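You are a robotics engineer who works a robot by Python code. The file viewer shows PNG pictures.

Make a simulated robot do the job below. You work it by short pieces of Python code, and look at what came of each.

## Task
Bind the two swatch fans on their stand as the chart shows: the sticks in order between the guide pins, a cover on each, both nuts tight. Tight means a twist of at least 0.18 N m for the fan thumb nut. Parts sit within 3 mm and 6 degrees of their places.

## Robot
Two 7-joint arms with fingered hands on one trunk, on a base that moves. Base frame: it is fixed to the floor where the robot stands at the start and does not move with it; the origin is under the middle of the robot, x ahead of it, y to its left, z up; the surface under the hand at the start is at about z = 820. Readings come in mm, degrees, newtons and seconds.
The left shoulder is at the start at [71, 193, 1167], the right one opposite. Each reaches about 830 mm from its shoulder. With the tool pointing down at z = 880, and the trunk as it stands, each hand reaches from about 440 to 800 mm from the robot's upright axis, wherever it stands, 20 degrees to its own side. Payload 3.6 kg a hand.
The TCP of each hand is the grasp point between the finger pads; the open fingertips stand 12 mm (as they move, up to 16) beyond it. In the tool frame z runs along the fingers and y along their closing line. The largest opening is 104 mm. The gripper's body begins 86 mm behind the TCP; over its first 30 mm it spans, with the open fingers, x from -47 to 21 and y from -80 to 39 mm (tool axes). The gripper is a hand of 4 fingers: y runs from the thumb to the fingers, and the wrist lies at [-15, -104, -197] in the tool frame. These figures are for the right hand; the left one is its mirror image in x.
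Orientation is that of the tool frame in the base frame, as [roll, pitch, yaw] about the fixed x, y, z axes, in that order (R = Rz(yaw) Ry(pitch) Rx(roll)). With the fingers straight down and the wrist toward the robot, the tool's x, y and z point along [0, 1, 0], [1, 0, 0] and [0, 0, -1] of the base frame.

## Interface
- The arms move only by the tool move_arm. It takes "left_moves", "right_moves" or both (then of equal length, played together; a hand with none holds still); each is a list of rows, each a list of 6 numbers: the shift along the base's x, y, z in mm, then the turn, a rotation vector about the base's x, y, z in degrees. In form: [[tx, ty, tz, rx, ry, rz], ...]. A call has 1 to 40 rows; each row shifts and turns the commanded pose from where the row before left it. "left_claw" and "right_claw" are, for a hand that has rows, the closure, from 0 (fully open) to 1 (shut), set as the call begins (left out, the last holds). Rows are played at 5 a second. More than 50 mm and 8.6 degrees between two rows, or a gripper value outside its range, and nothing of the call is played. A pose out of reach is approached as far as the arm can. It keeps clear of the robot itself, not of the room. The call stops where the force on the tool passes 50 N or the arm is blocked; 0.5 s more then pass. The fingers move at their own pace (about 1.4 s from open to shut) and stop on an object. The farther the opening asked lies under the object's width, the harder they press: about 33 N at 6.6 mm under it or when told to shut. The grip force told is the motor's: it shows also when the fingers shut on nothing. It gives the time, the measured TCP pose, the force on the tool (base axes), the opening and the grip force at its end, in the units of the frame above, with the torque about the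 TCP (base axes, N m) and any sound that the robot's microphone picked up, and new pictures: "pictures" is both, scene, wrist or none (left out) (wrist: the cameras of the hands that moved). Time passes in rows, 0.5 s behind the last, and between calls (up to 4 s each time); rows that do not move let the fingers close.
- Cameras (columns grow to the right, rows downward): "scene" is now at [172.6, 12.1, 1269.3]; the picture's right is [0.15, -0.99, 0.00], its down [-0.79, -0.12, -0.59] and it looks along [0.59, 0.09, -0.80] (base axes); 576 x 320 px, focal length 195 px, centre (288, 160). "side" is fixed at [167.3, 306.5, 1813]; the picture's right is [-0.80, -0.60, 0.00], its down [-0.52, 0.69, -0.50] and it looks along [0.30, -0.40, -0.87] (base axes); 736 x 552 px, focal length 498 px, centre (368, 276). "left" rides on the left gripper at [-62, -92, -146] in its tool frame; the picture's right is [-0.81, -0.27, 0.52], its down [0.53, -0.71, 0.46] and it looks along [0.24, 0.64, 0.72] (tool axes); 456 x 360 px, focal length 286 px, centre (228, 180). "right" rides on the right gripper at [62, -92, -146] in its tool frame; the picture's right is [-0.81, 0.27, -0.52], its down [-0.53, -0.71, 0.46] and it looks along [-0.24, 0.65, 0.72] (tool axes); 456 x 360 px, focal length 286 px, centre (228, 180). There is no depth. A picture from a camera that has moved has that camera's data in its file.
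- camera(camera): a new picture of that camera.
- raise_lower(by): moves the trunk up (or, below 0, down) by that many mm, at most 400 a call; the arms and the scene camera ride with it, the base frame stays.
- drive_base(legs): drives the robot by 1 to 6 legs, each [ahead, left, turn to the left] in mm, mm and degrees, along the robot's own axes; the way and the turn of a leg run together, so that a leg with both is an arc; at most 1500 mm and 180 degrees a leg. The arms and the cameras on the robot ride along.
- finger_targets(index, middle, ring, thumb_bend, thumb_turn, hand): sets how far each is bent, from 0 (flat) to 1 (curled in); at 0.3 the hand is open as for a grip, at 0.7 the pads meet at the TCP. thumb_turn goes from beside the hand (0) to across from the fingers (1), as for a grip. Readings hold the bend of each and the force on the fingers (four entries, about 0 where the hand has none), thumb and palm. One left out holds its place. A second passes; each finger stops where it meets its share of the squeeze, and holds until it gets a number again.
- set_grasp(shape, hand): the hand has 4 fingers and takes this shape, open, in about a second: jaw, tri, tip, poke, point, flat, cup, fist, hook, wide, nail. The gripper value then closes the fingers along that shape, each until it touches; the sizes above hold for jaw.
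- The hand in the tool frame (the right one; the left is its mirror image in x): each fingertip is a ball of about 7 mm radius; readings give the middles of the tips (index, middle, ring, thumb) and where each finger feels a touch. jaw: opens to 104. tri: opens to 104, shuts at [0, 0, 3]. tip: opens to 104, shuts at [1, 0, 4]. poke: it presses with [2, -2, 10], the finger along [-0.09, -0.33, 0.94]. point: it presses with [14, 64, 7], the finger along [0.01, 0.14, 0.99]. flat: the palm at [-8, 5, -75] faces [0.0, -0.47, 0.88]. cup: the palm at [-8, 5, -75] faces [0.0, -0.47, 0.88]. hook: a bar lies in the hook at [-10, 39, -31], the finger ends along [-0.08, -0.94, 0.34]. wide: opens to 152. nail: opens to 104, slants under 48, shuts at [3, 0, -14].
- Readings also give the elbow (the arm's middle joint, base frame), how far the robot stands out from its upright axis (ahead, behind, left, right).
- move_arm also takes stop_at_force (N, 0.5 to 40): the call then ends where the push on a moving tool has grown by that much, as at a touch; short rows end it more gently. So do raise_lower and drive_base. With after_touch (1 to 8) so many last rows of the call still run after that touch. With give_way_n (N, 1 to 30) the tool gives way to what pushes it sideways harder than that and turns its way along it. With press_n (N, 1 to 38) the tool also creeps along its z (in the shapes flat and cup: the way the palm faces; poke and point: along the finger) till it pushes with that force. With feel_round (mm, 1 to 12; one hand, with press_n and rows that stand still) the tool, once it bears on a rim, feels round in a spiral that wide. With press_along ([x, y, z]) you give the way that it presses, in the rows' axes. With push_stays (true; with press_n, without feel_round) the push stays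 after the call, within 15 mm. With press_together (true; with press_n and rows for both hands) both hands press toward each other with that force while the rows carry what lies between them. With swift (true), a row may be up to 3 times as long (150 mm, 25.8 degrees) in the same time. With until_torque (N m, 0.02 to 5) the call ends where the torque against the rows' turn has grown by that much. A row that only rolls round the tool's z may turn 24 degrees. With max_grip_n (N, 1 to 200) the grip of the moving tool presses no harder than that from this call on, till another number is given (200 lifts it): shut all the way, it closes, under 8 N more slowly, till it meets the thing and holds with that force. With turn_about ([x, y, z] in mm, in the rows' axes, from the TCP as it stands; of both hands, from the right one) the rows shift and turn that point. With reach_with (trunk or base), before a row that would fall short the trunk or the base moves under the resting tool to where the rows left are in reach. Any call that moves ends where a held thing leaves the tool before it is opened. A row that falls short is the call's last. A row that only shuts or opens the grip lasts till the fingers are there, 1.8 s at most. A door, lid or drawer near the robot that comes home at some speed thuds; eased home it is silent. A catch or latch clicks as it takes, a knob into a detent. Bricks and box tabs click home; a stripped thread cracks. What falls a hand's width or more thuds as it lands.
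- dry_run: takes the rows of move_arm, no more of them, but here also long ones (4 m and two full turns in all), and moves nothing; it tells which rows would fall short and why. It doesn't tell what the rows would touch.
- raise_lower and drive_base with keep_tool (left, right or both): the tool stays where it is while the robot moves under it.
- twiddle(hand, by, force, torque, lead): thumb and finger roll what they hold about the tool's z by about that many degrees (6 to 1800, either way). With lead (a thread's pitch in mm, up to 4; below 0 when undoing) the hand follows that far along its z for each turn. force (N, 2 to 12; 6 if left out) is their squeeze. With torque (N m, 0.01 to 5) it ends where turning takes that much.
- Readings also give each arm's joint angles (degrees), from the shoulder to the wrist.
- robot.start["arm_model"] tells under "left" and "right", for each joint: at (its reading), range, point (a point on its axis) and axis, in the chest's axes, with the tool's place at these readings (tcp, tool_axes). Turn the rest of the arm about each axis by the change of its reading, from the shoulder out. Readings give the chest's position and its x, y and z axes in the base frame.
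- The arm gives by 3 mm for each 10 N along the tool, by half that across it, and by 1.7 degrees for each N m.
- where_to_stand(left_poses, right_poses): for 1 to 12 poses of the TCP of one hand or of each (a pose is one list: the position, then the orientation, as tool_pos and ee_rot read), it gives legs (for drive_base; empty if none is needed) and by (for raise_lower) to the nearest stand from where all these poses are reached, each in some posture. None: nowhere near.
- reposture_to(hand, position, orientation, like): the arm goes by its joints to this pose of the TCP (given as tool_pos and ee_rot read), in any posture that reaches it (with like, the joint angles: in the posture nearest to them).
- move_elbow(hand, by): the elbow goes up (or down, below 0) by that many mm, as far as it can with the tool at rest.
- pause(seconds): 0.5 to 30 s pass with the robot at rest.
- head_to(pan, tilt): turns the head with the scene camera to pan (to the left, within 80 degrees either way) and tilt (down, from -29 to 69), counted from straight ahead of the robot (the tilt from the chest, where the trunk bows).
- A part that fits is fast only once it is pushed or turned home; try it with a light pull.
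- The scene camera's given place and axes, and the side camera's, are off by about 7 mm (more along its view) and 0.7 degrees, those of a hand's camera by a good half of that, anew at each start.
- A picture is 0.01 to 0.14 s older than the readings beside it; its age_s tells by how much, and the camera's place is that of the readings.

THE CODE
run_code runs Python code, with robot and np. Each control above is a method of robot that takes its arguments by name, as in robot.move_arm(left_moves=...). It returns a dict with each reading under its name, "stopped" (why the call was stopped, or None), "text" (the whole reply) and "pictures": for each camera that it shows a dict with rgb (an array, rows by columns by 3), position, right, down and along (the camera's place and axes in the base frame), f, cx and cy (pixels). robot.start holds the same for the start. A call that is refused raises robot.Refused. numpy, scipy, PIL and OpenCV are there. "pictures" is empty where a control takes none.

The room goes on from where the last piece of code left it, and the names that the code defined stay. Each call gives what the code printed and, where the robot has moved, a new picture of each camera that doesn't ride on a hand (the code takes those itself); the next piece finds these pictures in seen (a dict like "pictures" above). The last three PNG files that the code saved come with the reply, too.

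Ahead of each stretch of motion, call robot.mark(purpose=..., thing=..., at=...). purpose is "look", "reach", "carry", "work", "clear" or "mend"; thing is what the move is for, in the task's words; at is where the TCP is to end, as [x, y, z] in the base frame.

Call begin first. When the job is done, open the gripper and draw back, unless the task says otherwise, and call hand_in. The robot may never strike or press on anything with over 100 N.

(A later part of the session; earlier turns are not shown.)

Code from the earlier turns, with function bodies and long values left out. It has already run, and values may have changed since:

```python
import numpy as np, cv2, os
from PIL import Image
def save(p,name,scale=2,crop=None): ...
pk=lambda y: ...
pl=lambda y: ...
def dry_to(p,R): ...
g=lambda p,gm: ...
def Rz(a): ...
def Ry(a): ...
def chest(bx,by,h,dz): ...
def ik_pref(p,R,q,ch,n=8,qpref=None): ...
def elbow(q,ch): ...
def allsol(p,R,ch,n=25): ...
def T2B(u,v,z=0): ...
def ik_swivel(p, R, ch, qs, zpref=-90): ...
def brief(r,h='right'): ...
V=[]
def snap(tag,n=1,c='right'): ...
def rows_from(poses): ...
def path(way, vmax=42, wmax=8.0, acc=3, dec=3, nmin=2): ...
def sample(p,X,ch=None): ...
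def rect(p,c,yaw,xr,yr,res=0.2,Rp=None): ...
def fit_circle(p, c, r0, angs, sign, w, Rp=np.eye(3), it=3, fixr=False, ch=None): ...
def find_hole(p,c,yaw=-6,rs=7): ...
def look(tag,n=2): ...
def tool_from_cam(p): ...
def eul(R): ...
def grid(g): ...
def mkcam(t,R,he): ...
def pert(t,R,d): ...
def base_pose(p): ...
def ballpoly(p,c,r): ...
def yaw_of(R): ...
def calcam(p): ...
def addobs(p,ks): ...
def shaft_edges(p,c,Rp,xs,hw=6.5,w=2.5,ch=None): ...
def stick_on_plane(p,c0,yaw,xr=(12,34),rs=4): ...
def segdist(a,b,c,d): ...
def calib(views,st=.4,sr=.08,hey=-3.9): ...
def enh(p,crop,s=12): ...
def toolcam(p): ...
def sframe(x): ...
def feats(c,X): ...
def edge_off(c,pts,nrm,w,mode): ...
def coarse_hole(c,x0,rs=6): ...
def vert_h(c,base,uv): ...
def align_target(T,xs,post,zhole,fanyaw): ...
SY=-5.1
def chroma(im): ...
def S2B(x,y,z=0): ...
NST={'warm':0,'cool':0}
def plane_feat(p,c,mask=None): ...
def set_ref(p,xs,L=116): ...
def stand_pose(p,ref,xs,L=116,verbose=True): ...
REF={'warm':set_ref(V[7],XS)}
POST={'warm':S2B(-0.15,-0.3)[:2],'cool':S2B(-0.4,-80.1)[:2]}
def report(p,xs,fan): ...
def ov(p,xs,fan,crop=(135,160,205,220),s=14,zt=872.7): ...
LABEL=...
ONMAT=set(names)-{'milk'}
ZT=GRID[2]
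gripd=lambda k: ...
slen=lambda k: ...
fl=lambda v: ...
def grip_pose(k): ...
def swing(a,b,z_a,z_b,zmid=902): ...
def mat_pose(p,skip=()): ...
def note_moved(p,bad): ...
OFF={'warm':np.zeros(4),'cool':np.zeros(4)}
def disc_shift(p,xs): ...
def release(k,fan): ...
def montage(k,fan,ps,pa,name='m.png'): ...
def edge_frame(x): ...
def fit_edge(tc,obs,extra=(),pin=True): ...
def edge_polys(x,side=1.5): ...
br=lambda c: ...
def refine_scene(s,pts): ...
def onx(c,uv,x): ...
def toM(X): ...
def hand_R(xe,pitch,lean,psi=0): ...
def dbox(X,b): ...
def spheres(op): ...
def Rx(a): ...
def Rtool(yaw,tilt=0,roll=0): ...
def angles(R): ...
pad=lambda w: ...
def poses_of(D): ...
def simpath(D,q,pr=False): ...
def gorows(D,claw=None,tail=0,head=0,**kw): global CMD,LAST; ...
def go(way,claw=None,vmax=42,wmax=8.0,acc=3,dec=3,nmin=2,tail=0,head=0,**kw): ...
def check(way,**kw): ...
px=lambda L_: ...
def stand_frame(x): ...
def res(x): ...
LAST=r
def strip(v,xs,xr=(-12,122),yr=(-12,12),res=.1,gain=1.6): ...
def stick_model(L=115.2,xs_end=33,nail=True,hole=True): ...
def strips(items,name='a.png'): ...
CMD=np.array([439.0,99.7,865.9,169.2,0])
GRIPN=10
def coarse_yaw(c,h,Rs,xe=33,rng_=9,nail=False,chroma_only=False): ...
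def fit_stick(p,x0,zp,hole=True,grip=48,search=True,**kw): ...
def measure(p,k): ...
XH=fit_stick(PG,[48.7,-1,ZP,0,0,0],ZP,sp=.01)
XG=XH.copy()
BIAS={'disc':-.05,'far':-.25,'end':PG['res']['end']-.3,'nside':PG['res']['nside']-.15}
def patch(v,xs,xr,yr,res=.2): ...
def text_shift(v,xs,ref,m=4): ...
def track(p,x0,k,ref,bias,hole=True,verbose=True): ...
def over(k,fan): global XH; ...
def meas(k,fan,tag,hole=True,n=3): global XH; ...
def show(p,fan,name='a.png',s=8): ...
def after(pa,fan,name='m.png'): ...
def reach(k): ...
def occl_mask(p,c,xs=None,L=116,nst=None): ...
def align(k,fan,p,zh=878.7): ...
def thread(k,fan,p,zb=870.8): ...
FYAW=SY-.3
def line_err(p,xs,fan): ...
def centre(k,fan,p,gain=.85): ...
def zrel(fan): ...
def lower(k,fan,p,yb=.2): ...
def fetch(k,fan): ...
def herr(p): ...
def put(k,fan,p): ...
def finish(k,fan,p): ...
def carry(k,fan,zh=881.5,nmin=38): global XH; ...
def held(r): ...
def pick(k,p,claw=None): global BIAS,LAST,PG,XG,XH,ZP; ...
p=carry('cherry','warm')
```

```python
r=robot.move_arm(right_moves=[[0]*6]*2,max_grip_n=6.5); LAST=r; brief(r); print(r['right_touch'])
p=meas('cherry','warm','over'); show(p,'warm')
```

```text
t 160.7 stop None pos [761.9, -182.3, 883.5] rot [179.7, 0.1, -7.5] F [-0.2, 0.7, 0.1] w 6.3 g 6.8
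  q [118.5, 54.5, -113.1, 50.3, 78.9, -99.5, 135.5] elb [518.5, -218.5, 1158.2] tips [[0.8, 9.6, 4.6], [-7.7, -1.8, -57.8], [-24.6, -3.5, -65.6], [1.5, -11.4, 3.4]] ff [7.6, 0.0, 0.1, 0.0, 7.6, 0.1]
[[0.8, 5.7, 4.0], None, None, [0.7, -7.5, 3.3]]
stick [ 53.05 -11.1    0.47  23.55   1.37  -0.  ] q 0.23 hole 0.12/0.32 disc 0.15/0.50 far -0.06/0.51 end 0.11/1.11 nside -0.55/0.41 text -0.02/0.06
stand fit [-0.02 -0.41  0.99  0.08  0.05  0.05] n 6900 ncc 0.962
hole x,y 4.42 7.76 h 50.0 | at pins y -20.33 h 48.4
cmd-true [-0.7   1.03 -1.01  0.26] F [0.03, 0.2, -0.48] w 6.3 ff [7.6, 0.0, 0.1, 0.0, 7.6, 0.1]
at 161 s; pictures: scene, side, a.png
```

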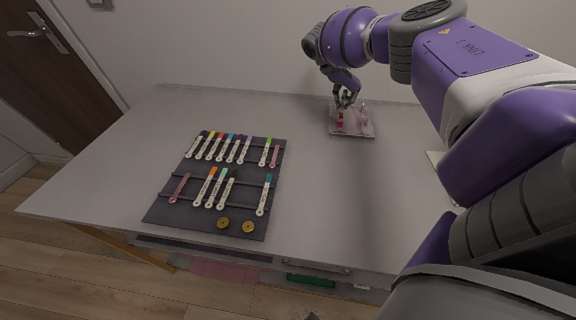

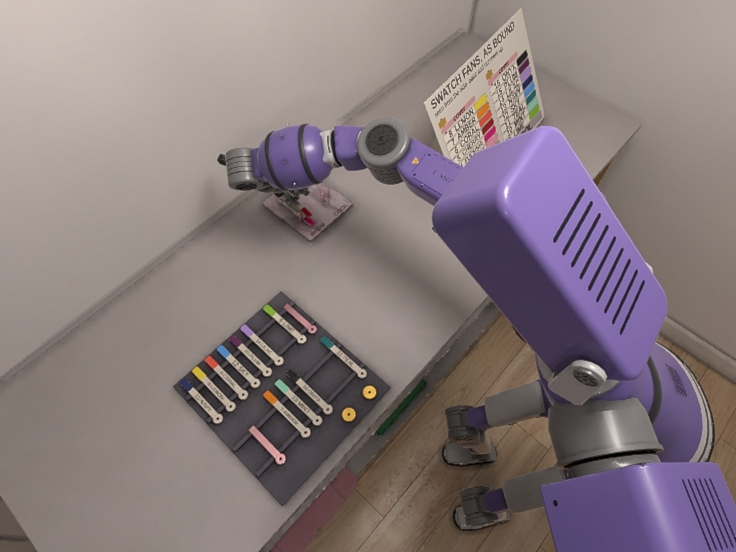

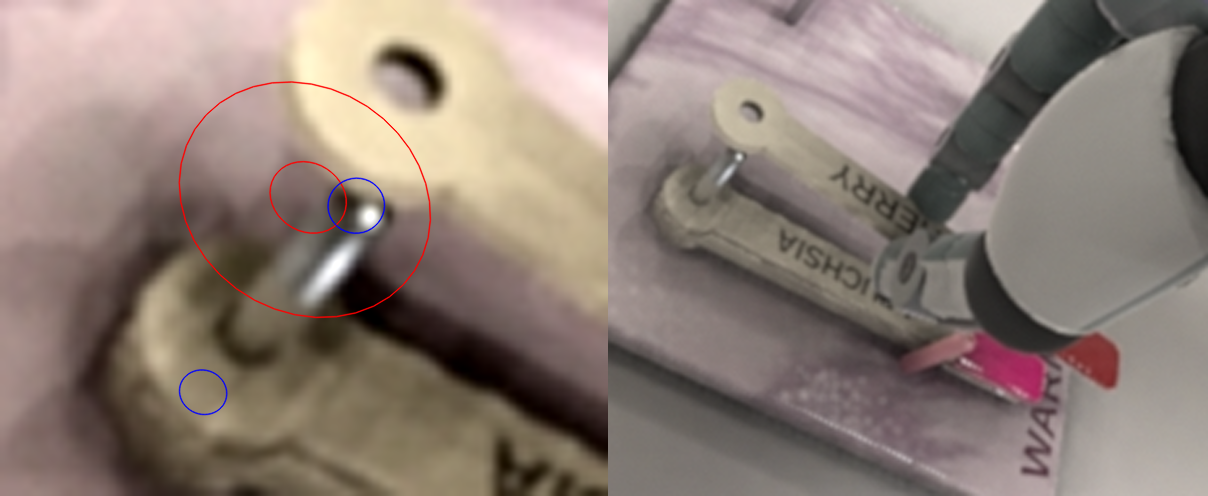

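```python
def yawed(x,a,k):
    h,Rs=sframe(x); g=gripd(k); pin=h+g*Rs[:,0]; y=np.array(x,float); y[3]+=a; _,R2=sframe(y); y[:3]=pin-g*R2[:,0]; return y
def trk(p,k,x0,hole):
    cov=k.startswith('cover'); best=None
    for st,a in [(x0,0),(XG,0),(XG,-5),(XG,5),(XG,-10),(XG,10)]:
        try: x=track(p,yawed(st,a,k),k,(PG,XG,ZP),BIAS,hole=hole,verbose=False)
        except Exception as e: continue
        R_=p['res']; bad=R_['disc'][1]+abs(R_['disc'][0])+(R_['hole'][1]*2 if hole else 0)+(1-p['q'])*2
        if best is None or bad<best[0]: best=(bad,x,p['q'],R_)
        if bad<.65: break
    bad,x,p['q'],p['res']=best; p['xs']=x; p['bad']=bad
    print('stick',x,'q %.2f bad %.2f'%(p['q'],bad),' '.join('%s %.2f/%.2f'%(n_,*e) for n_,e in p['res'].items())); return x
def meas(k,fan,tag,hole=True,n=3):
    global XH
    p=look(tag+'_'+k,n); calcam(p); XH=trk(p,k,XH,hole)
    p['ncc']=stand_pose(p,REF[fan],XH,slen(k)); p['E']=line_err(p,XH,fan)
    t,R=p['T']; p['off']=CMD[:4]-np.r_[t,yaw_of(R)]; print('t',LAST['t'],'cmd-true',p['off'],'F',LAST.get('right_mean force'),'w',LAST['right_width'],'ff',LAST['right_finger forces'][0])
    if p['bad']>.9: show(p,fan); raise RuntimeError('bad fit')
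    return p
XH=XG.copy(); p=meas('cherry','warm','over'); show(p,'warm')
```

```text
stick [51.22  2.18  1.24 -3.61  0.74 -0.25] q 0.95 bad 0.52 hole 0.02/0.08 disc -0.14/0.12 far -0.28/0.05 end -0.16/0.21 nside 0.18/0.11 text 0.02/0.02
stand fit [-0.02 -0.41  1.    0.08  0.05  0.05] n 6881 ncc 0.962
hole x,y 2.09 -5.45 h 49.3 | at pins y 2.12 h 48.5
t 160.7 cmd-true [-0.69  1.02 -1.02  0.25] F [0.03, 0.2, -0.48] w 6.3 ff 7.6
at 161 s; pictures: a.png
```

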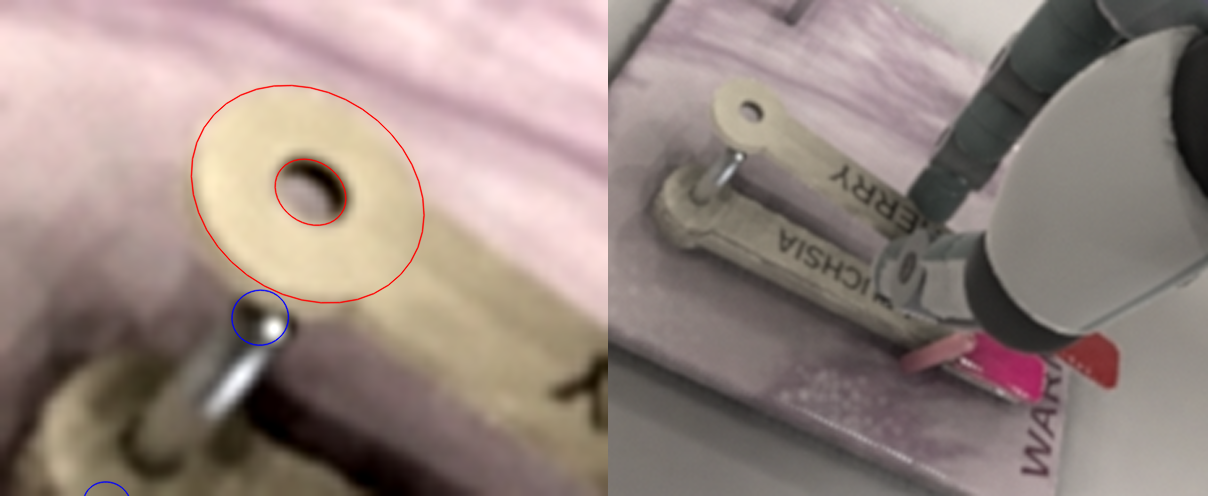

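```python
for i in range(2):
    r=robot.pause(seconds=0.5); LAST=r; p=meas('cherry','warm','over'); print(r['right_fingertips'][0],r['right_fingertips'][3],r['right_bend'])
show(p,'warm')
```

```text
stick [50.77 -0.25  1.1  -1.34  0.89 -0.17] q 0.95 bad 0.48 hole 0.04/0.08 disc -0.09/0.15 far -0.19/0.07 end -0.05/0.14 nside -0.01/0.36 text -0.00/0.02
stand fit [-0.08 -0.41  1.05  0.09  0.04  0.06] n 6903 ncc 0.961
hole x,y 1.74 -2.99 h 49.5 | at pins y 1.55 h 48.4
t 161.2 cmd-true [-0.7   1.02 -1.07  0.25] F [0.13, 0.12, -0.27] w 6.0 ff 7.1
[0.6, 9.1, 4.5] [1.0, -12.6, 3.6] [0.67, 1.0, 1.0, 0.66, 1.0]
stick [50.76 -0.34  1.08 -1.23  0.91 -0.19] q 0.95 bad 0.54 hole 0.04/0.07 disc -0.10/0.20 far -0.17/0.07 end -0.03/0.16 nside -0.02/0.29 text -0.00/0.01
stand fit [-0.05 -0.38  1.07  0.08  0.05  0.06] n 6905 ncc 0.962
hole x,y 1.76 -2.92 h 49.5 | at pins y 1.49 h 48.5
t 161.7 cmd-true [-0.73  1.03 -1.08  0.26] F [-0.27, 0.35, 0.05] w 6.1 ff 7.2
[0.6, 9.1, 4.5] [1.0, -12.6, 3.6] [0.67, 1.0, 1.0, 0.66, 1.0]
at 162 s; pictures: scene, side, a.png
```

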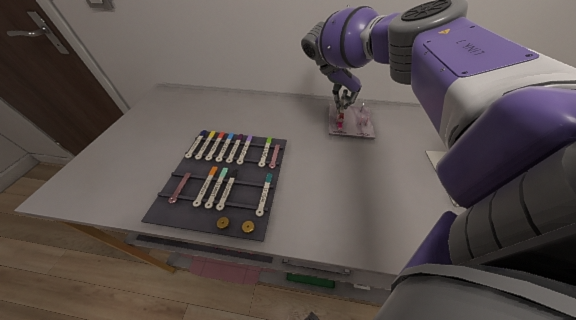

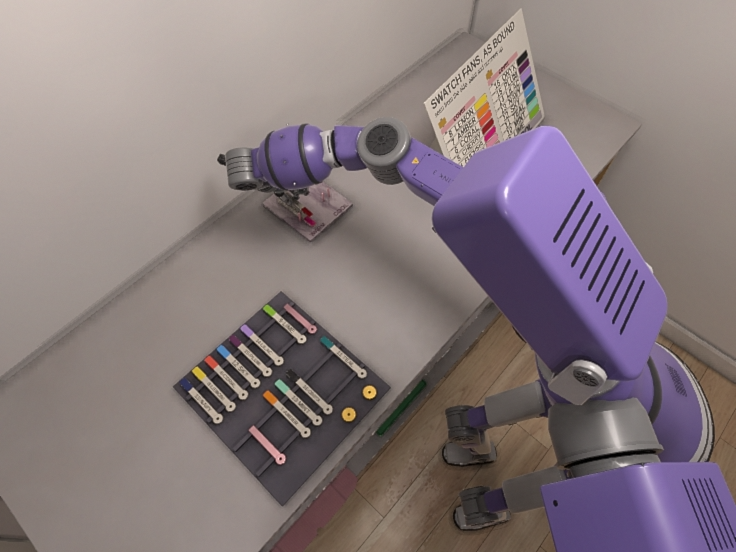

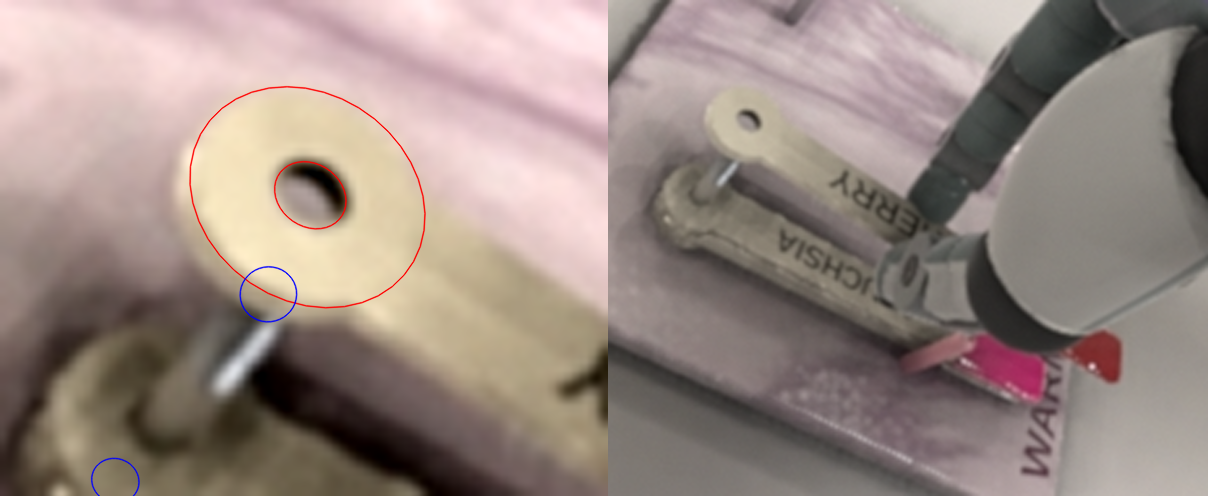

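```python
pa=put('cherry','warm',p)
```

```text
corr [-1.75  0.16 -4.33  3.3   0.  ]
stick [50.75 -0.39  1.07 -1.15  0.92 -0.11] q 0.96 bad 0.39 hole 0.02/0.05 disc -0.01/0.19 far -0.19/0.11 end -0.03/0.17 nside 0.01/0.25 text -0.00/0.02
stand fit [0.62 0.48 0.53 0.14 0.02 0.06] n 6821 ncc 0.954
hole x,y -0.44 -0.29 h 45.0 | at pins y -0.23 h 43.8
t 162.7 cmd-true [-0.27  1.21 -0.79  0.38] F [0.05, 0.3, -0.09] w 6.1 ff 7.3
corr [ 0.46  0.21 -7.74  0.04  0.  ]
stick [50.52 -0.35 -0.13 -1.23  2.3  -0.08] q 0.97 bad 0.30 disc -0.06/0.17 far -0.11/0.12 end -0.10/0.10 nside 0.08/0.06 text 0.02/0.00
stand fit [-0.01  0.23  0.69  0.2   0.08  0.04] n 6708 ncc 0.949
hole x,y 0.53 0.67 h 38.3 | at pins y 0.91 h 35.3
t 164.2 cmd-true [-1.06  0.49 -0.66  0.47] F [-0.32, 0.25, -0.2] w 6.1 ff 7.2
corr [-0.51 -0.66 -0.99  0.15  0.  ]
stick [50.53 -0.55  0.61 -1.09  1.44 -0.06] q 0.97 bad 0.23 disc -0.03/0.15 far -0.09/0.10 end 0.07/0.11 nside 0.06/0.27 text 0.01/0.01
stand fit [ 0.21 -0.21  0.34  0.15  0.04  0.01] n 6690 ncc 0.946
hole x,y 0.50 0.21 h 36.6 | at pins y -0.50 h 34.7
t 165.1 cmd-true [-1.46  0.99 -0.64  0.06] F [-0.6, 0.46, -0.13] w 6.1 ff 7.1
corr [-0.34  0.36 -1.2  -0.37  0.  ]
STOPPED stopped in row 5 (right hand): the force on the tool changed by as much as was asked; the commanded pose now lies on the row's line, as far along as the tool got
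t 166.5 stop stopped in row 5 (right hand): the force on the tool changed by as much as was asked; the commanded pose now lies on the row's line, as far along as the tool got pos [760.2, -182.4, 866.3] rot [179.8, 0.0, -4.4] F [1.5, -0.9, -1.5] w 4.7 g 6.4
  q [116.8, 55.4, -112.7, 52.7, 77.5, -97.0, 135.2] elb [517.1, -224.6, 1152.7] tips [[2.3, 10.6, 5.0], [-7.7, -1.8, -57.8], [-24.6, -3.5, -65.6], [-0.2, -12.1, 3.7]] ff [6.8, 0.0, 0.0, 0.0, 6.6, 0.0]
stick [52.16 -8.5  -1.35  7.45  3.55 -0.09] q 0.92 bad 0.88 disc -0.04/0.67 far -0.29/0.38 end -0.31/1.16 nside 0.10/0.29 text 0.02/0.01
stand fit [ 0.23 -0.6   1.25  0.17  0.06  0.01] n 6695 ncc 0.950
hole x,y 1.94 7.68 h 35.6 | at pins y -3.61 h 30.9
t 166.5 cmd-true [-1.59  1.38 -1.59  0.28] F None w 4.7 ff 6.8
Traceback (most recent call last):
  File "code101", line 2, in <module>
    pa=put('cherry','warm',p)
  File "code93", line 9, in put
    return finish(k,fan,p)
  File "code93", line 16, in finish
    assert held(LAST) and p['E'][1][2]<3*NST[fan]+9 and abs(p['E'][1][1])<1.7 and herr(p)<2, 'not down'
           ^^^^^^^^^^^^^^^^^^^^^^^^^^^^^^^^^^^^^^^^^^^^^^^^^^^^^^^^^^^^^^^^^^^^^^^^^^^^^^^^
AssertionError: not down
at 167 s; pictures: scene, side, a.png
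```

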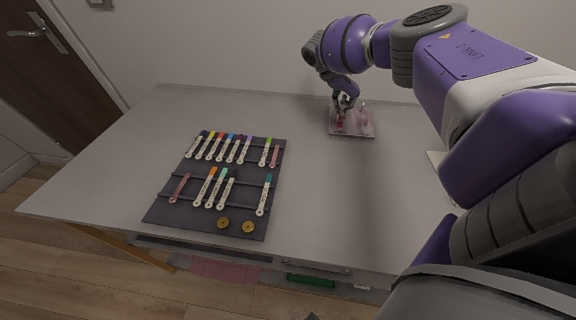

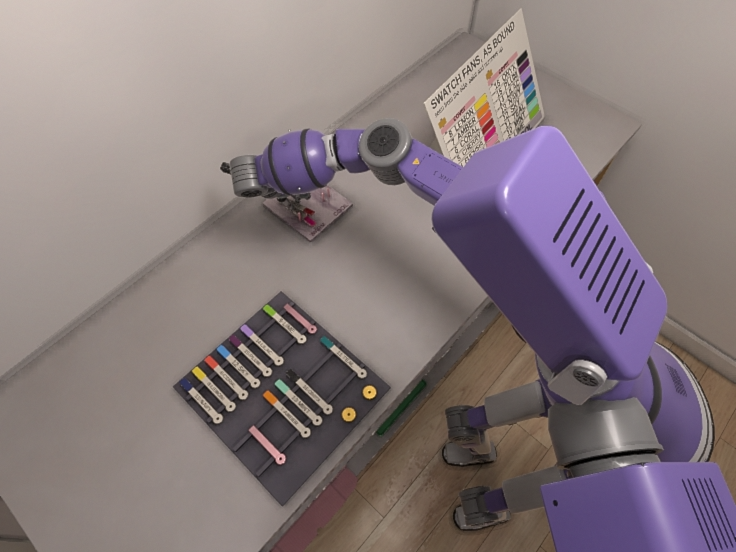

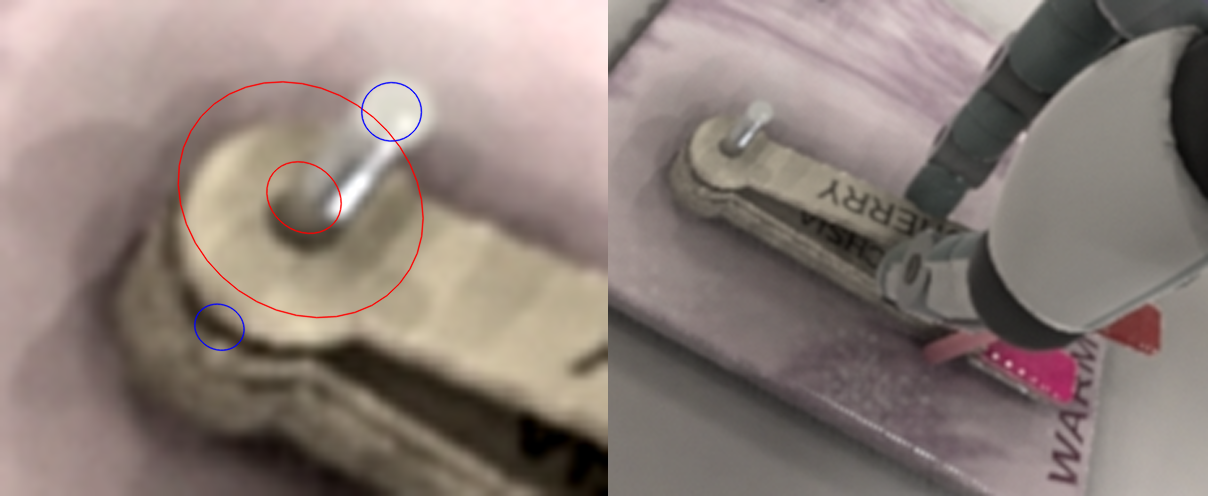

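```python
p=V[-1]
def pitched(x,a,k):
    h,Rs=sframe(x); g=h[0]-.7; pin=h+g*Rs[:,0]; y=np.array(x,float); y[4]+=a; _,R2=sframe(y); y[:3]=pin-g*R2[:,0]; return y
X0=V[-2]['xs']; print(X0)
for a in (-6,-9,-12,-15):
  for b in (0,2):
    x=pitched(yawed(X0,b,'cherry'),a,'cherry')
    try:
        x=track(p,x,'cherry',(PG,XG,ZP),BIAS,hole=False); line_err(p,x,'warm')
    except Exception as e: print(a,b,e)
print(LAST['right_touch'],LAST['right_wrist_torque'])
save(enh(seen['scene']['rgb'][85:145,310:390]) if False else cv2.resize(seen['scene']['rgb'][85:145,310:390],None,fx=10,fy=10,interpolation=cv2.INTER_CUBIC),'b.png') if False else Image.fromarray(np.hstack([cv2.resize(np.clip(seen['scene']['rgb'][85:145,310:390]*1.5,0,255).astype(np.uint8),None,fx=8,fy=8,interpolation=cv2.INTER_CUBIC),cv2.resize(np.clip(seen['side']['rgb'][180:240,270:350]*1.5,0,255).astype(np.uint8),None,fx=8,fy=8,interpolation=cv2.INTER_CUBIC)])).save('b.png')
```

```text
[50.53 -0.55  0.61 -1.09  1.44 -0.06]
stick [51.25 -3.78  7.09  2.66 -5.88 -0.01] q 0.96 disc -0.42/0.48 far -0.10/0.33 end -0.03/0.58 nside 0.12/0.50 text -0.01/0.03
hole x,y 0.87 2.91 h 27.2 | at pins y -1.99 h 35.1
stick [51.09 -4.49  7.39  4.25 -6.2   0.01] q 0.96 disc -0.38/0.36 far 0.08/0.19 end -0.08/0.75 nside 0.05/0.02 text -0.03/0.06
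hole x,y 0.68 3.62 h 26.9 | at pins y -3.38 h 35.3
stick [ 50.13  -0.03  12.93  -1.79 -12.6   -0.06] q 0.96 disc -0.35/0.30 far 0.08/0.33 end -0.16/0.74 nside 0.30/0.36 text 0.02/0.02
hole x,y -0.37 -0.84 h 21.4 | at pins y 0.17 h 38.2
stick [ 50.13  -1.24  13.03   0.69 -12.76   0.1 ] q 0.98 disc 0.08/0.07 far 0.28/0.16 end 0.30/0.06 nside -0.05/0.03 text -0.01/0.00
hole x,y -0.39 0.35 h 21.3 | at pins y -1.88 h 38.3
stick [ 50.12  -1.01  13.1    0.26 -12.84   0.05] q 0.98 disc 0.01/0.08 far 0.26/0.17 end 0.25/0.08 nside 0.01/0.03 text -0.01/0.00
hole x,y -0.41 0.12 h 21.2 | at pins y -1.55 h 38.3
stick [ 50.14  -1.37  13.01   0.92 -12.74   0.12] q 0.98 disc 0.11/0.08 far 0.30/0.15 end 0.31/0.06 nside -0.08/0.04 text -0.02/0.01
hole x,y -0.39 0.48 h 21.3 | at pins y -2.06 h 38.3
stick [ 50.08  -1.06  13.41   0.53 -13.18   0.13] q 0.98 disc 0.13/0.08 far 0.30/0.15 end 0.08/0.07 nside -0.08/0.04 text -0.01/0.02
hole x,y -0.46 0.17 h 20.9 | at pins y -1.85 h 38.5
stick [ 50.09  -1.2   13.37   0.77 -13.13   0.16] q 0.98 disc 0.17/0.09 far 0.32/0.15 end 0.08/0.08 nside -0.11/0.05 text -0.01/0.02
hole x,y -0.45 0.30 h 20.9 | at pins y -2.02 h 38.4
[[2.3, 5.9, 5.7], None, None, [0.6, -6.1, 2.7]] [-0.01, -0.01, -0.01]
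at 167 s; pictures: b.png
```

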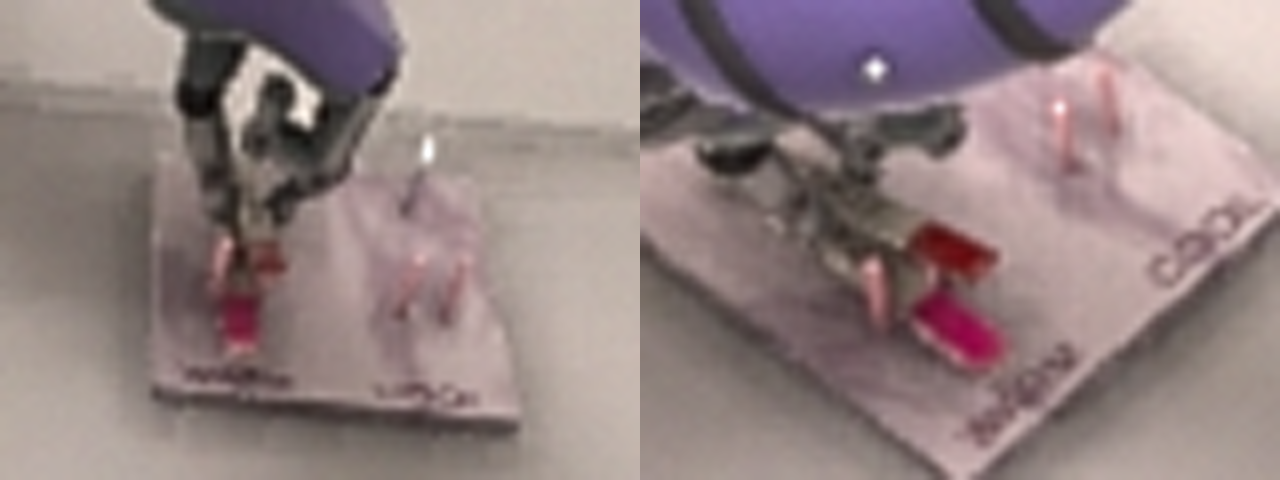

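```python
XH=np.array([50.1,-1.15,13.2,.6,-13.0,.1]); p['xs']=XH.copy(); p['E']=line_err(p,XH,'warm')
robot.mark(purpose='mend',thing=LABEL['cherry'],at=fl([CMD[0]+.6,CMD[1]+1.2,850]))
r=go([CMD+[.7,1.2,-1.5,-1.2,0]],vmax=2.5,wmax=2,acc=2,dec=2,tail=2); brief(r)
p=meas('cherry','warm','on',hole=False); show(p,'warm')
```

```text
hole x,y -0.43 0.26 h 21.1 | at pins y -1.85 h 38.4
t 167.6 stop None pos [759.1, -183.5, 866.1] rot [179.7, 0.2, -5.4] F [0.1, -0.5, -0.1] w 4.7 g 6.8
  q [116.3, 54.6, -112.4, 51.2, 78.0, -97.2, 135.4] elb [518.8, -217.9, 1150.6] tips [[2.3, 10.6, 5.0], [-7.7, -1.8, -57.8], [-24.6, -3.5, -65.6], [-0.2, -12.1, 3.7]] ff [6.9, 0.0, 0.0, 0.0, 6.6, 0.0]
stick [ 50.04  -0.73  11.86   0.29 -11.47   0.1 ] q 0.98 bad 0.26 disc 0.11/0.11 far 0.31/0.14 end -0.03/0.04 nside -0.05/0.09 text -0.00/0.02
stand fit [ 0.79  0.68  0.72  0.25  0.05 -0.01] n 6791 ncc 0.946
hole x,y -0.44 0.18 h 20.8 | at pins y -0.17 h 36.2
t 167.6 cmd-true [-1.02  1.34 -1.52  0.12] F [0.97, -0.16, -0.05] w 4.7 ff 6.9
at 168 s; pictures: scene, side, a.png
```

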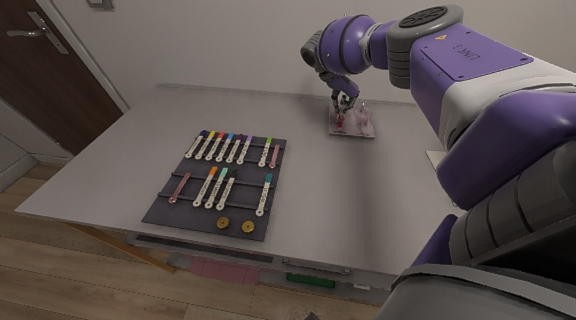

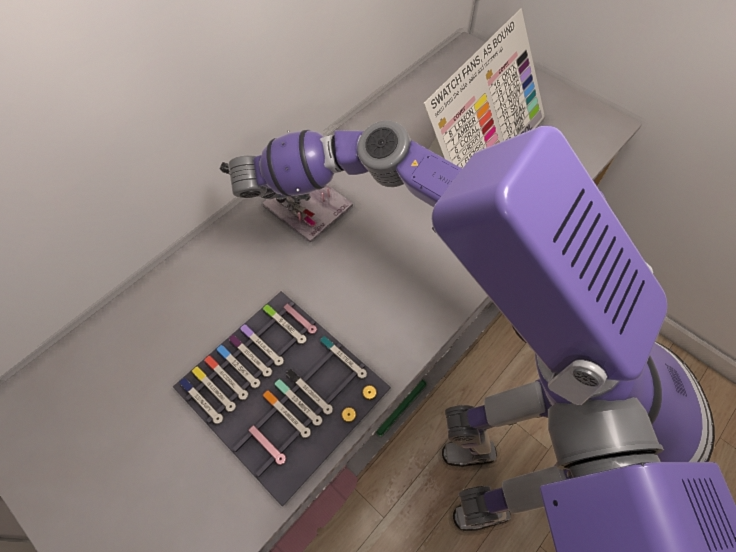

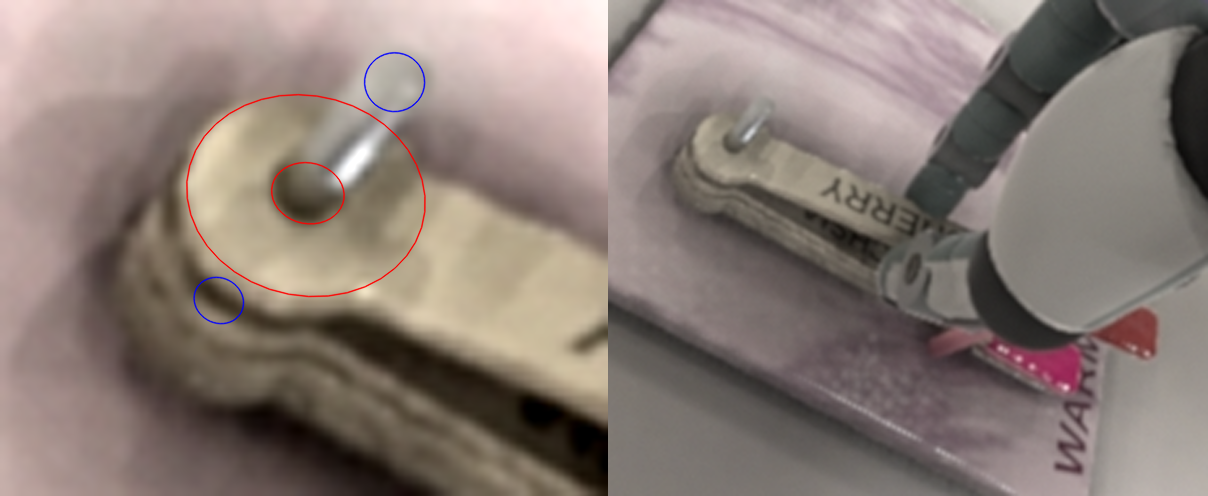

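```python
r=go([CMD+[0.1,.25,-6,0,0]],vmax=1.5,acc=1,dec=1,tail=2,stop_at_force=3); brief(r)
XH=pitched(XH,4,'cherry')
def trk(p,k,x0,hole):
    best=None
    for st,a,b in [(x0,0,0),(x0,0,4),(x0,0,-4),(XG,0,0),(XG,-5,0),(XG,5,0),(XG,-10,0),(XG,10,0),(XG,0,-8),(XG,0,-13),(XG,0,6)]:
        try:
            x=track(p,pitched(yawed(st,a,k),b,k),k,(PG,XG,ZP),BIAS,hole=hole,verbose=False)
            if abs(x[4]-st[4]-b)>1.: x=track(p,x,k,(PG,XG,ZP),BIAS,hole=hole,verbose=False)
        except Exception as e: continue
        R_=p['res']; bad=R_['disc'][1]+abs(R_['disc'][0])+(R_['hole'][1]*2 if hole else 0)+(1-p['q'])*2+(R_['end'][1]*.5 if 'end' in R_ else 0)
        if best is None or bad<best[0]: best=(bad,x,p['q'],R_)
        if bad<.65: break
    bad,x,p['q'],p['res']=best; p['xs']=x; p['bad']=bad
    print('stick',x,'q %.2f bad %.2f'%(p['q'],bad),' '.join('%s %.2f/%.2f'%(n_,*e) for n_,e in p['res'].items())); return x
p=meas('cherry','warm','on',hole=False); show(p,'warm')
```

```text
t 169.2 stop None pos [759.6, -182.1, 859.8] rot [179.7, 0.1, -5.4] F [0.2, -0.6, 1.4] w 4.7 g 6.7
  q [115.4, 54.3, -112.2, 50.6, 78.1, -96.5, 135.5] elb [517.3, -218.2, 1148.3] tips [[2.3, 10.6, 5.0], [-7.7, -1.8, -57.8], [-24.6, -3.5, -65.6], [1.3, -12.5, 3.1]] ff [6.6, 0.0, 0.0, 0.0, 6.6, 0.0]
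stick [50.41 -0.64 -2.19  0.33  4.65  0.04] q 0.97 bad 0.48 disc 0.09/0.27 far 0.17/0.08 end -0.02/0.14 nside 0.02/0.13 text 0.01/0.01
stand fit [ 0.62  0.23  0.54  0.21  0.06 -0.02] n 6649 ncc 0.939
hole x,y 0.30 0.59 h 28.9 | at pins y 0.11 h 22.9
t 169.2 cmd-true [-0.86  1.14 -1.65  0.08] F [-0.06, 0.07, -0.38] w 4.7 ff 6.6
at 169 s; pictures: scene, side, a.png
```

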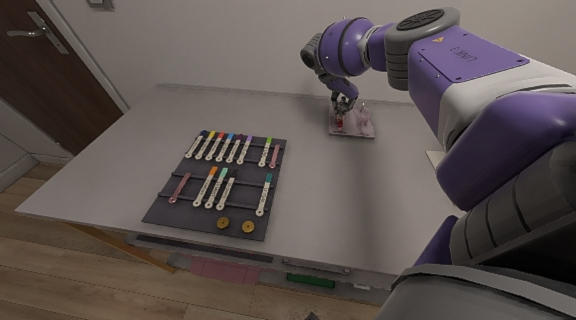

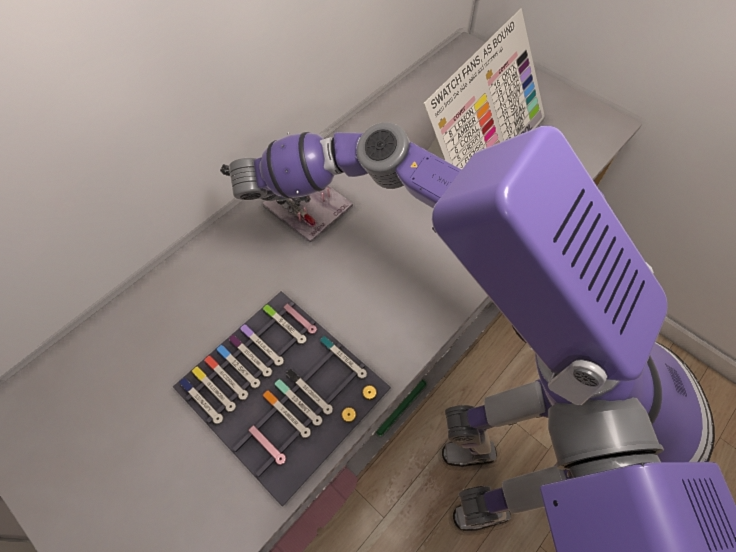

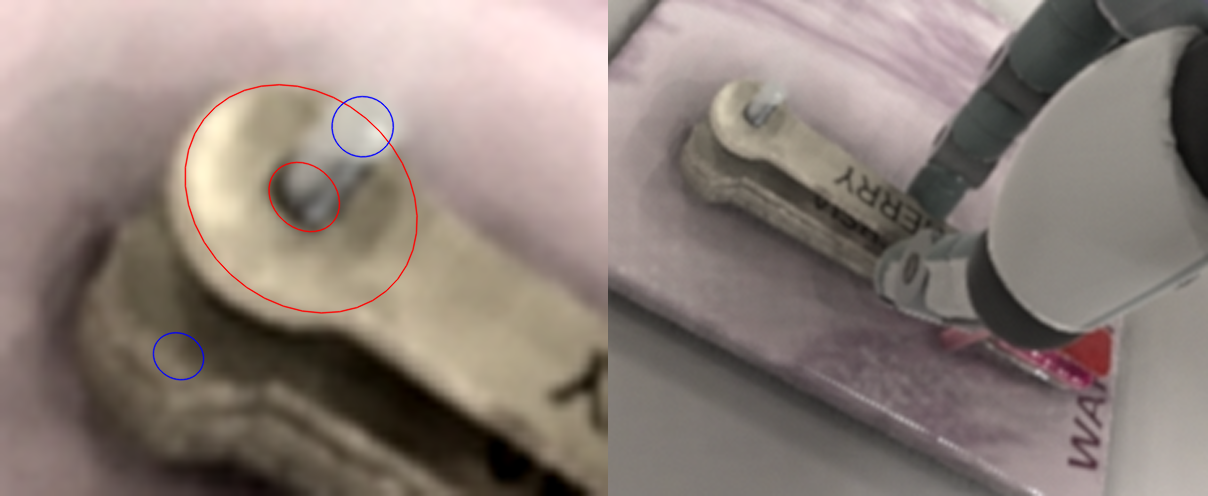

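```python
robot.mark(purpose='carry',thing=LABEL['cherry'],at=fl([CMD[0],CMD[1],850.5]))
r=go([[CMD[0],CMD[1],849.6,CMD[3],0]],vmax=3,acc=1,dec=2,tail=1,stop_at_force=4); brief(r)
p=meas('cherry','warm','down',hole=False); show(p,'warm')
assert held(LAST) and p['E'][1][2]<3*NST['warm']+9 and abs(p['E'][1][1])<1.7 and herr(p)<2
pa=release('cherry','warm'); brief(LAST); after(pa,'warm')
```

```text
t 170.4 stop None pos [758.8, -182.1, 851.3] rot [179.7, 0.1, -5.4] F [-0.4, -0.3, 0.5] w 4.7 g 6.5
  q [114.1, 53.8, -112.0, 49.8, 78.2, -95.6, 135.6] elb [518.5, -218.0, 1142.7] tips [[2.3, 10.6, 5.0], [-7.7, -1.8, -57.8], [-24.6, -3.5, -65.6], [1.3, -12.5, 3.1]] ff [6.5, 0.0, 0.0, 0.0, 6.5, 0.0]
stick [50.83 -0.77  3.08  0.23 -1.4   0.07] q 0.98 bad 0.34 disc 0.06/0.13 far 0.28/0.07 end 0.06/0.22 nside -0.03/0.28 text -0.01/0.01
stand fit [ 1.    0.2   0.49  0.23  0.05 -0.05] n 6532 ncc 0.934
hole x,y 0.25 0.26 h 15.2 | at pins y -0.04 h 17.2
t 170.4 cmd-true [-0.53  1.53 -2.26  0.11] F None w 4.7 ff 6.5
stand fit [-0.43  0.91  0.13  0.15  0.02  0.02] n 6885 ncc 0.961
t 172.6 stop None pos [760.2, -182.2, 893.4] rot [179.7, 0.0, -5.3] F [-0.1, -0.7, -0.9] w 19.0 g 0.2
  q [119.4, 56.4, -110.7, 54.0, 76.1, -101.1, 135.0] elb [519.8, -227.1, 1163.0] tips [[1.0, 16.7, 3.2], [-8.4, -4.2, -46.7], [-25.5, -7.0, -55.2], [0.0, -17.0, 3.1]] ff [0.0, 0.1, 0.1, 0.1, 0.0, 0.0]
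at 173 s; pictures: scene, side, a.png, m.png
```

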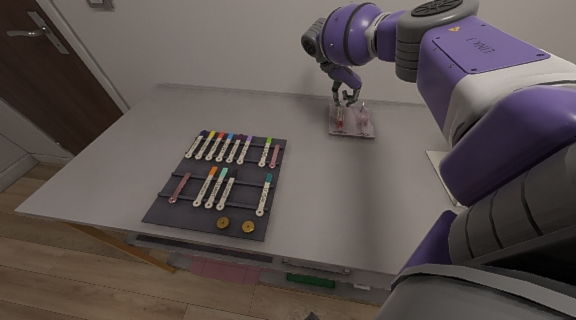

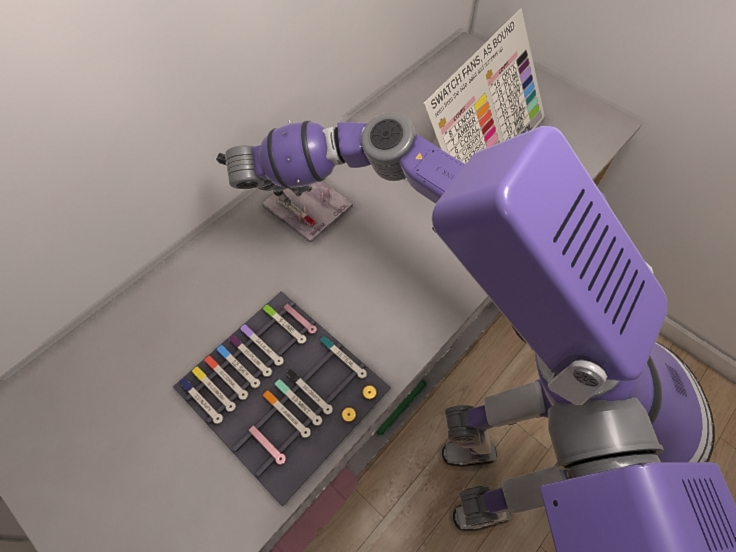

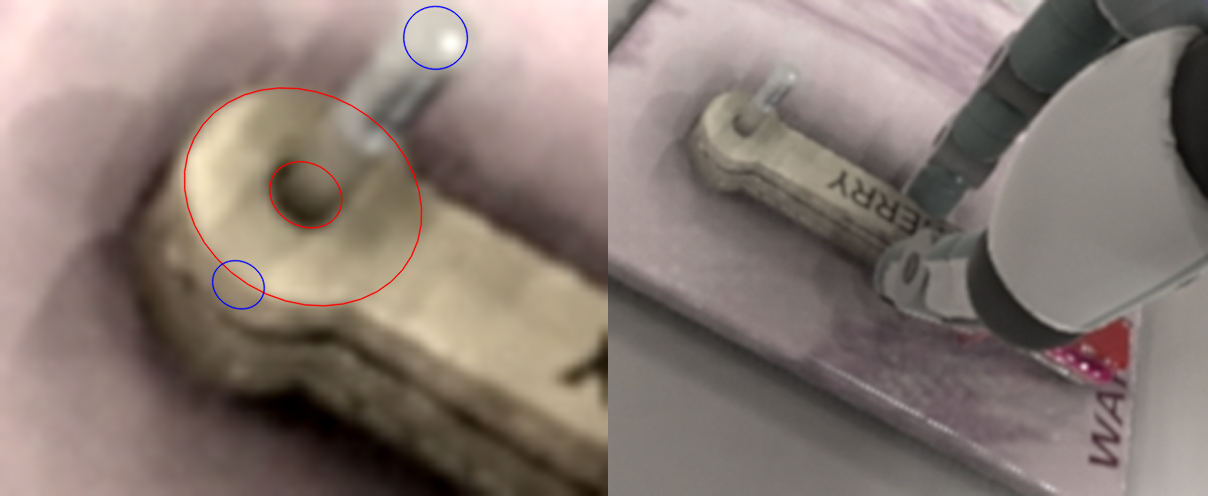

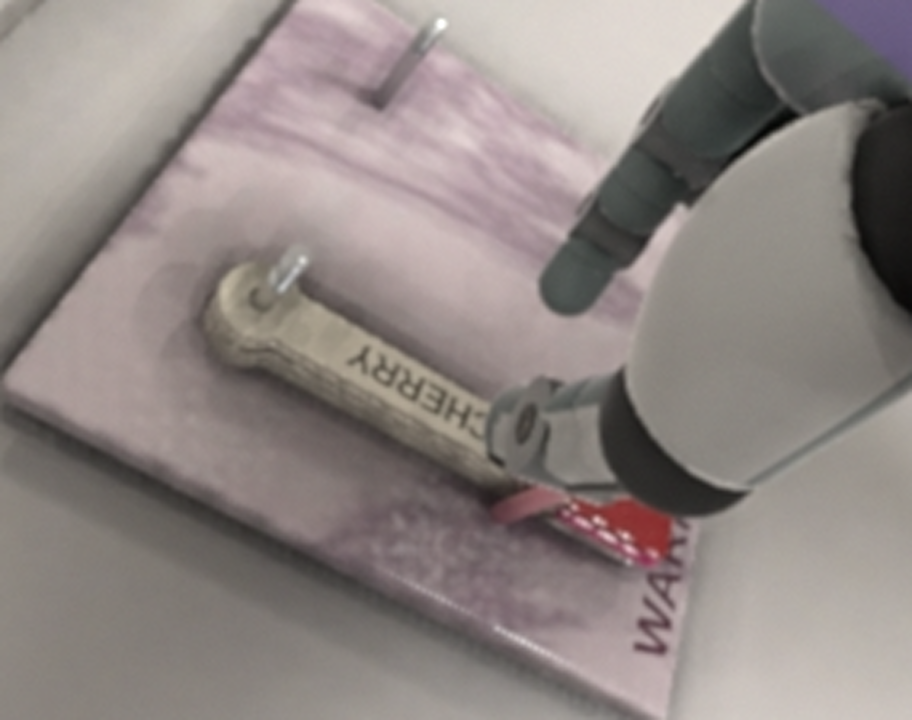

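```python
GRIPN=7; FYAW=SY-.3-.26; OFF['warm']=np.array([0.,.9,-.5,.1])
def held(r): return r['right_finger forces'][0]>3.5 and r['right_fingertips'][0][1]-r['right_fingertips'][3][1]>18.5
def carry(k,fan,zh=881.5,nmin=2):
    global XH
    h,Rs=sframe(XH); yw=FYAW-XH[3]*.7; t=np.r_[POST[fan],zh-1.5]-Rtool(FYAW-XH[3])@(h-1.5*Rs[:,2]); hv=np.r_[np.r_[t,yw]+OFF[fan],0]
    up=[CMD[0],CMD[1],CMD[2]+15,CMD[3],0]
    way=[up]+swing(up,hv,888,900)+[list(hv)]; check(way)
    robot.mark(purpose='carry',thing=LABEL[k],at=fl([t[0],t[1],zrel(fan)]))
    r=go(way,acc=3,dec=6,nmin=nmin,tail=2); brief(r)
    if r['stopped']: raise RuntimeError(r['text'])
    assert held(r)
    return meas(k,fan,'over')
def lower(k,fan,p,yb=.1):
    t,R=p['T']; zh=(t+R@sframe(XH)[0])[2]
    a=align_target(p['T'],XH,POST[fan],zh-1.0,FYAW); d=a-CMD; d[1]+=yb; d[[0,1,3]]*=.7; a=CMD+d; print('corr',d)
    zs=CMD[2]-(p['E'][1][2]-28.0); ze=zrel(fan)+(ZP-1.3)-.6
    Z=[a[2]]
    while Z[-1]>ze+1e-6:
        st=1.5 if Z[-1]>zs else min(3.2,(Z[-2]-Z[-1])*1.5 if len(Z)>1 else 2.,max(2.,(Z[-1]-ze)*.6))
        Z.append(max(ze,Z[-1]-st))
    D=np.array([pad(CMD)]+[pad([a[0]+min(.5,.03*(a[2]-z)),a[1]+min(.4,.02*(a[2]-z)),z,a[3],0]) for z in Z])
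    r=gorows(D,tail=1,stop_at_force=3.2); brief(r)
    return meas(k,fan,'down',hole=False)
def finish(k,fan,p):
    for it in range(3):
        if -.5<p['E'][1][1]<.65: break
        p=centre(k,fan,p); show(p,fan)
    assert abs(p['E'][1][1])<.7
    p=lower(k,fan,p); show(p,fan)
    assert held(LAST) and p['E'][1][2]<3*NST[fan]+9 and p['E'][1][2]<30 and abs(p['E'][1][1])<1.7 and herr(p)<2, 'not down'
    pa=release(k,fan); brief(LAST); after(pa,fan); return pa
p=reach('coral'); q=pick('coral',p); print(XG,ZP); strips([(PG,XG)])
```

```text
t 178.0 stop None pos [594.5, 221.3, 865.2] rot [-179.9, -0.2, 173.8] F [0.7, -0.1, -0.3] w 19.0 g 0.1
  q [118.5, 41.2, -110.9, 78.7, 99.5, -33.0, -7.6] elb [522.2, -147.1, 1157.3] tips [[1.0, 16.7, 3.2], [-8.4, -4.2, -46.7], [-25.5, -7.0, -55.2], [0.0, -17.0, 3.1]] ff [0.0, 0.0, 0.0, 0.1, 0.0, 0.1]
mat fit [-0.07 -0.89 -1.69 -0.01 -0.01 -0.03] n 4 off: {}
coral hole off [-0.01  0.04] r 9.30 e 0.07 dyaw -0.15
corr [ -0.71   1.53 -23.05   0.31   0.  ]
mat fit [-0.77 -0.41 -0.1  -0.01 -0.   -0.04] n 4 off: {'sky': [-0.1, -0.9]}
pinch error [ 0.88 -0.37  0.41]
t 180.9 grip w 9.0 ff [6.3, 0.0, 0.0, 0.0, 6.3, 0.0] touch [[0.7, 6.5, 4.2], None, None, [1.2, -4.7, 2.6]] F [0.17, -0.13, 0.05]
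mat fit [-0.76 -0.4  -0.3   0.01 -0.   -0.04] n 3 off: {}
stick [47.85  0.71  0.75  0.02  0.    0.27] hole -0.03/0.04 disc 0.22/0.02 far 0.08/0.04 end -0.74/0.19 nside 0.07/0.04
[47.85  0.71  0.75  0.02  0.    0.27] 0.6947661470695721
at 181 s; pictures: scene, side, a.png
```

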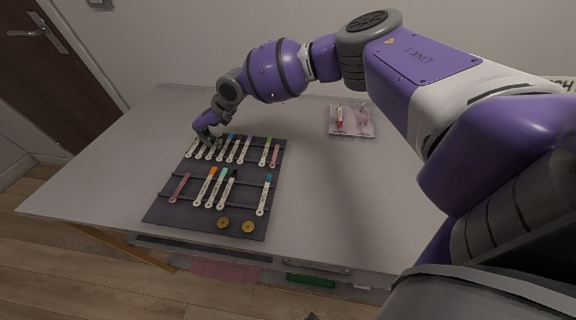

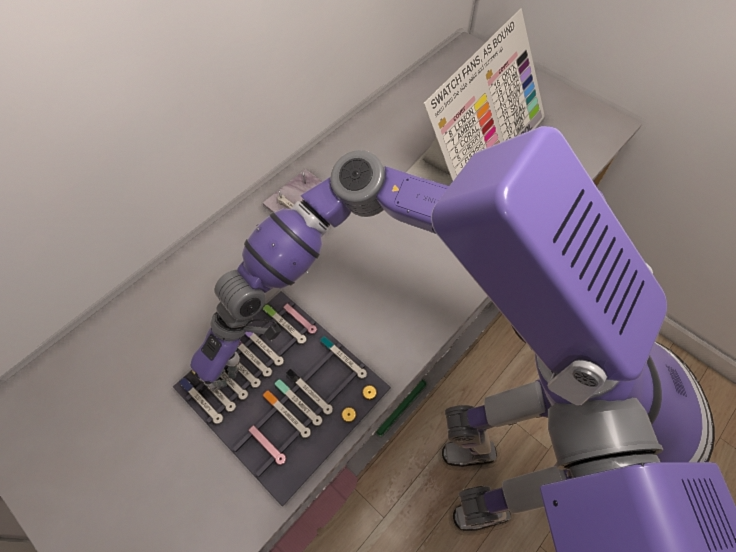

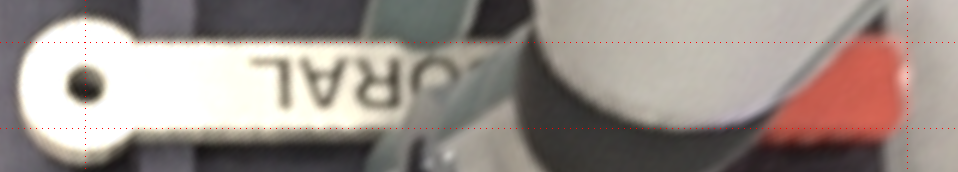

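```python
OPEN=.84
p=carry('coral','warm'); show(p,'warm')
```

```text
t 186.9 stop None pos [764.3, -179.6, 883.0] rot [179.9, 0.2, -6.1] F [-0.6, 0.9, 0.2] w 8.4 g 7.2
  q [118.6, 54.1, -113.3, 50.1, 78.7, -98.8, 134.4] elb [521.6, -216.5, 1156.0] tips [[1.5, 11.3, 3.7], [-8.2, -3.4, -58.0], [-25.0, -5.3, -65.9], [0.9, -11.6, 3.3]] ff [6.4, 0.1, 0.0, 0.0, 6.3, 0.0]
stick [48.46  1.23  0.12 -0.88  0.72 -0.15] q 0.95 bad 0.49 hole 0.03/0.07 disc -0.07/0.16 far -0.16/0.08 end -0.10/0.02 nside 0.07/0.09 text 0.00/0.02
stand fit [-0.23 -0.19  0.36  0.13  0.02  0.05] n 6756 ncc 0.959
hole x,y 1.59 0.09 h 49.5 | at pins y 1.70 h 48.7
t 186.9 cmd-true [-1.06  0.15 -1.46  0.41] F [-0.57, 0.06, -0.09] w 8.4 ff 6.4
at 187 s; pictures: scene, side, a.png
```

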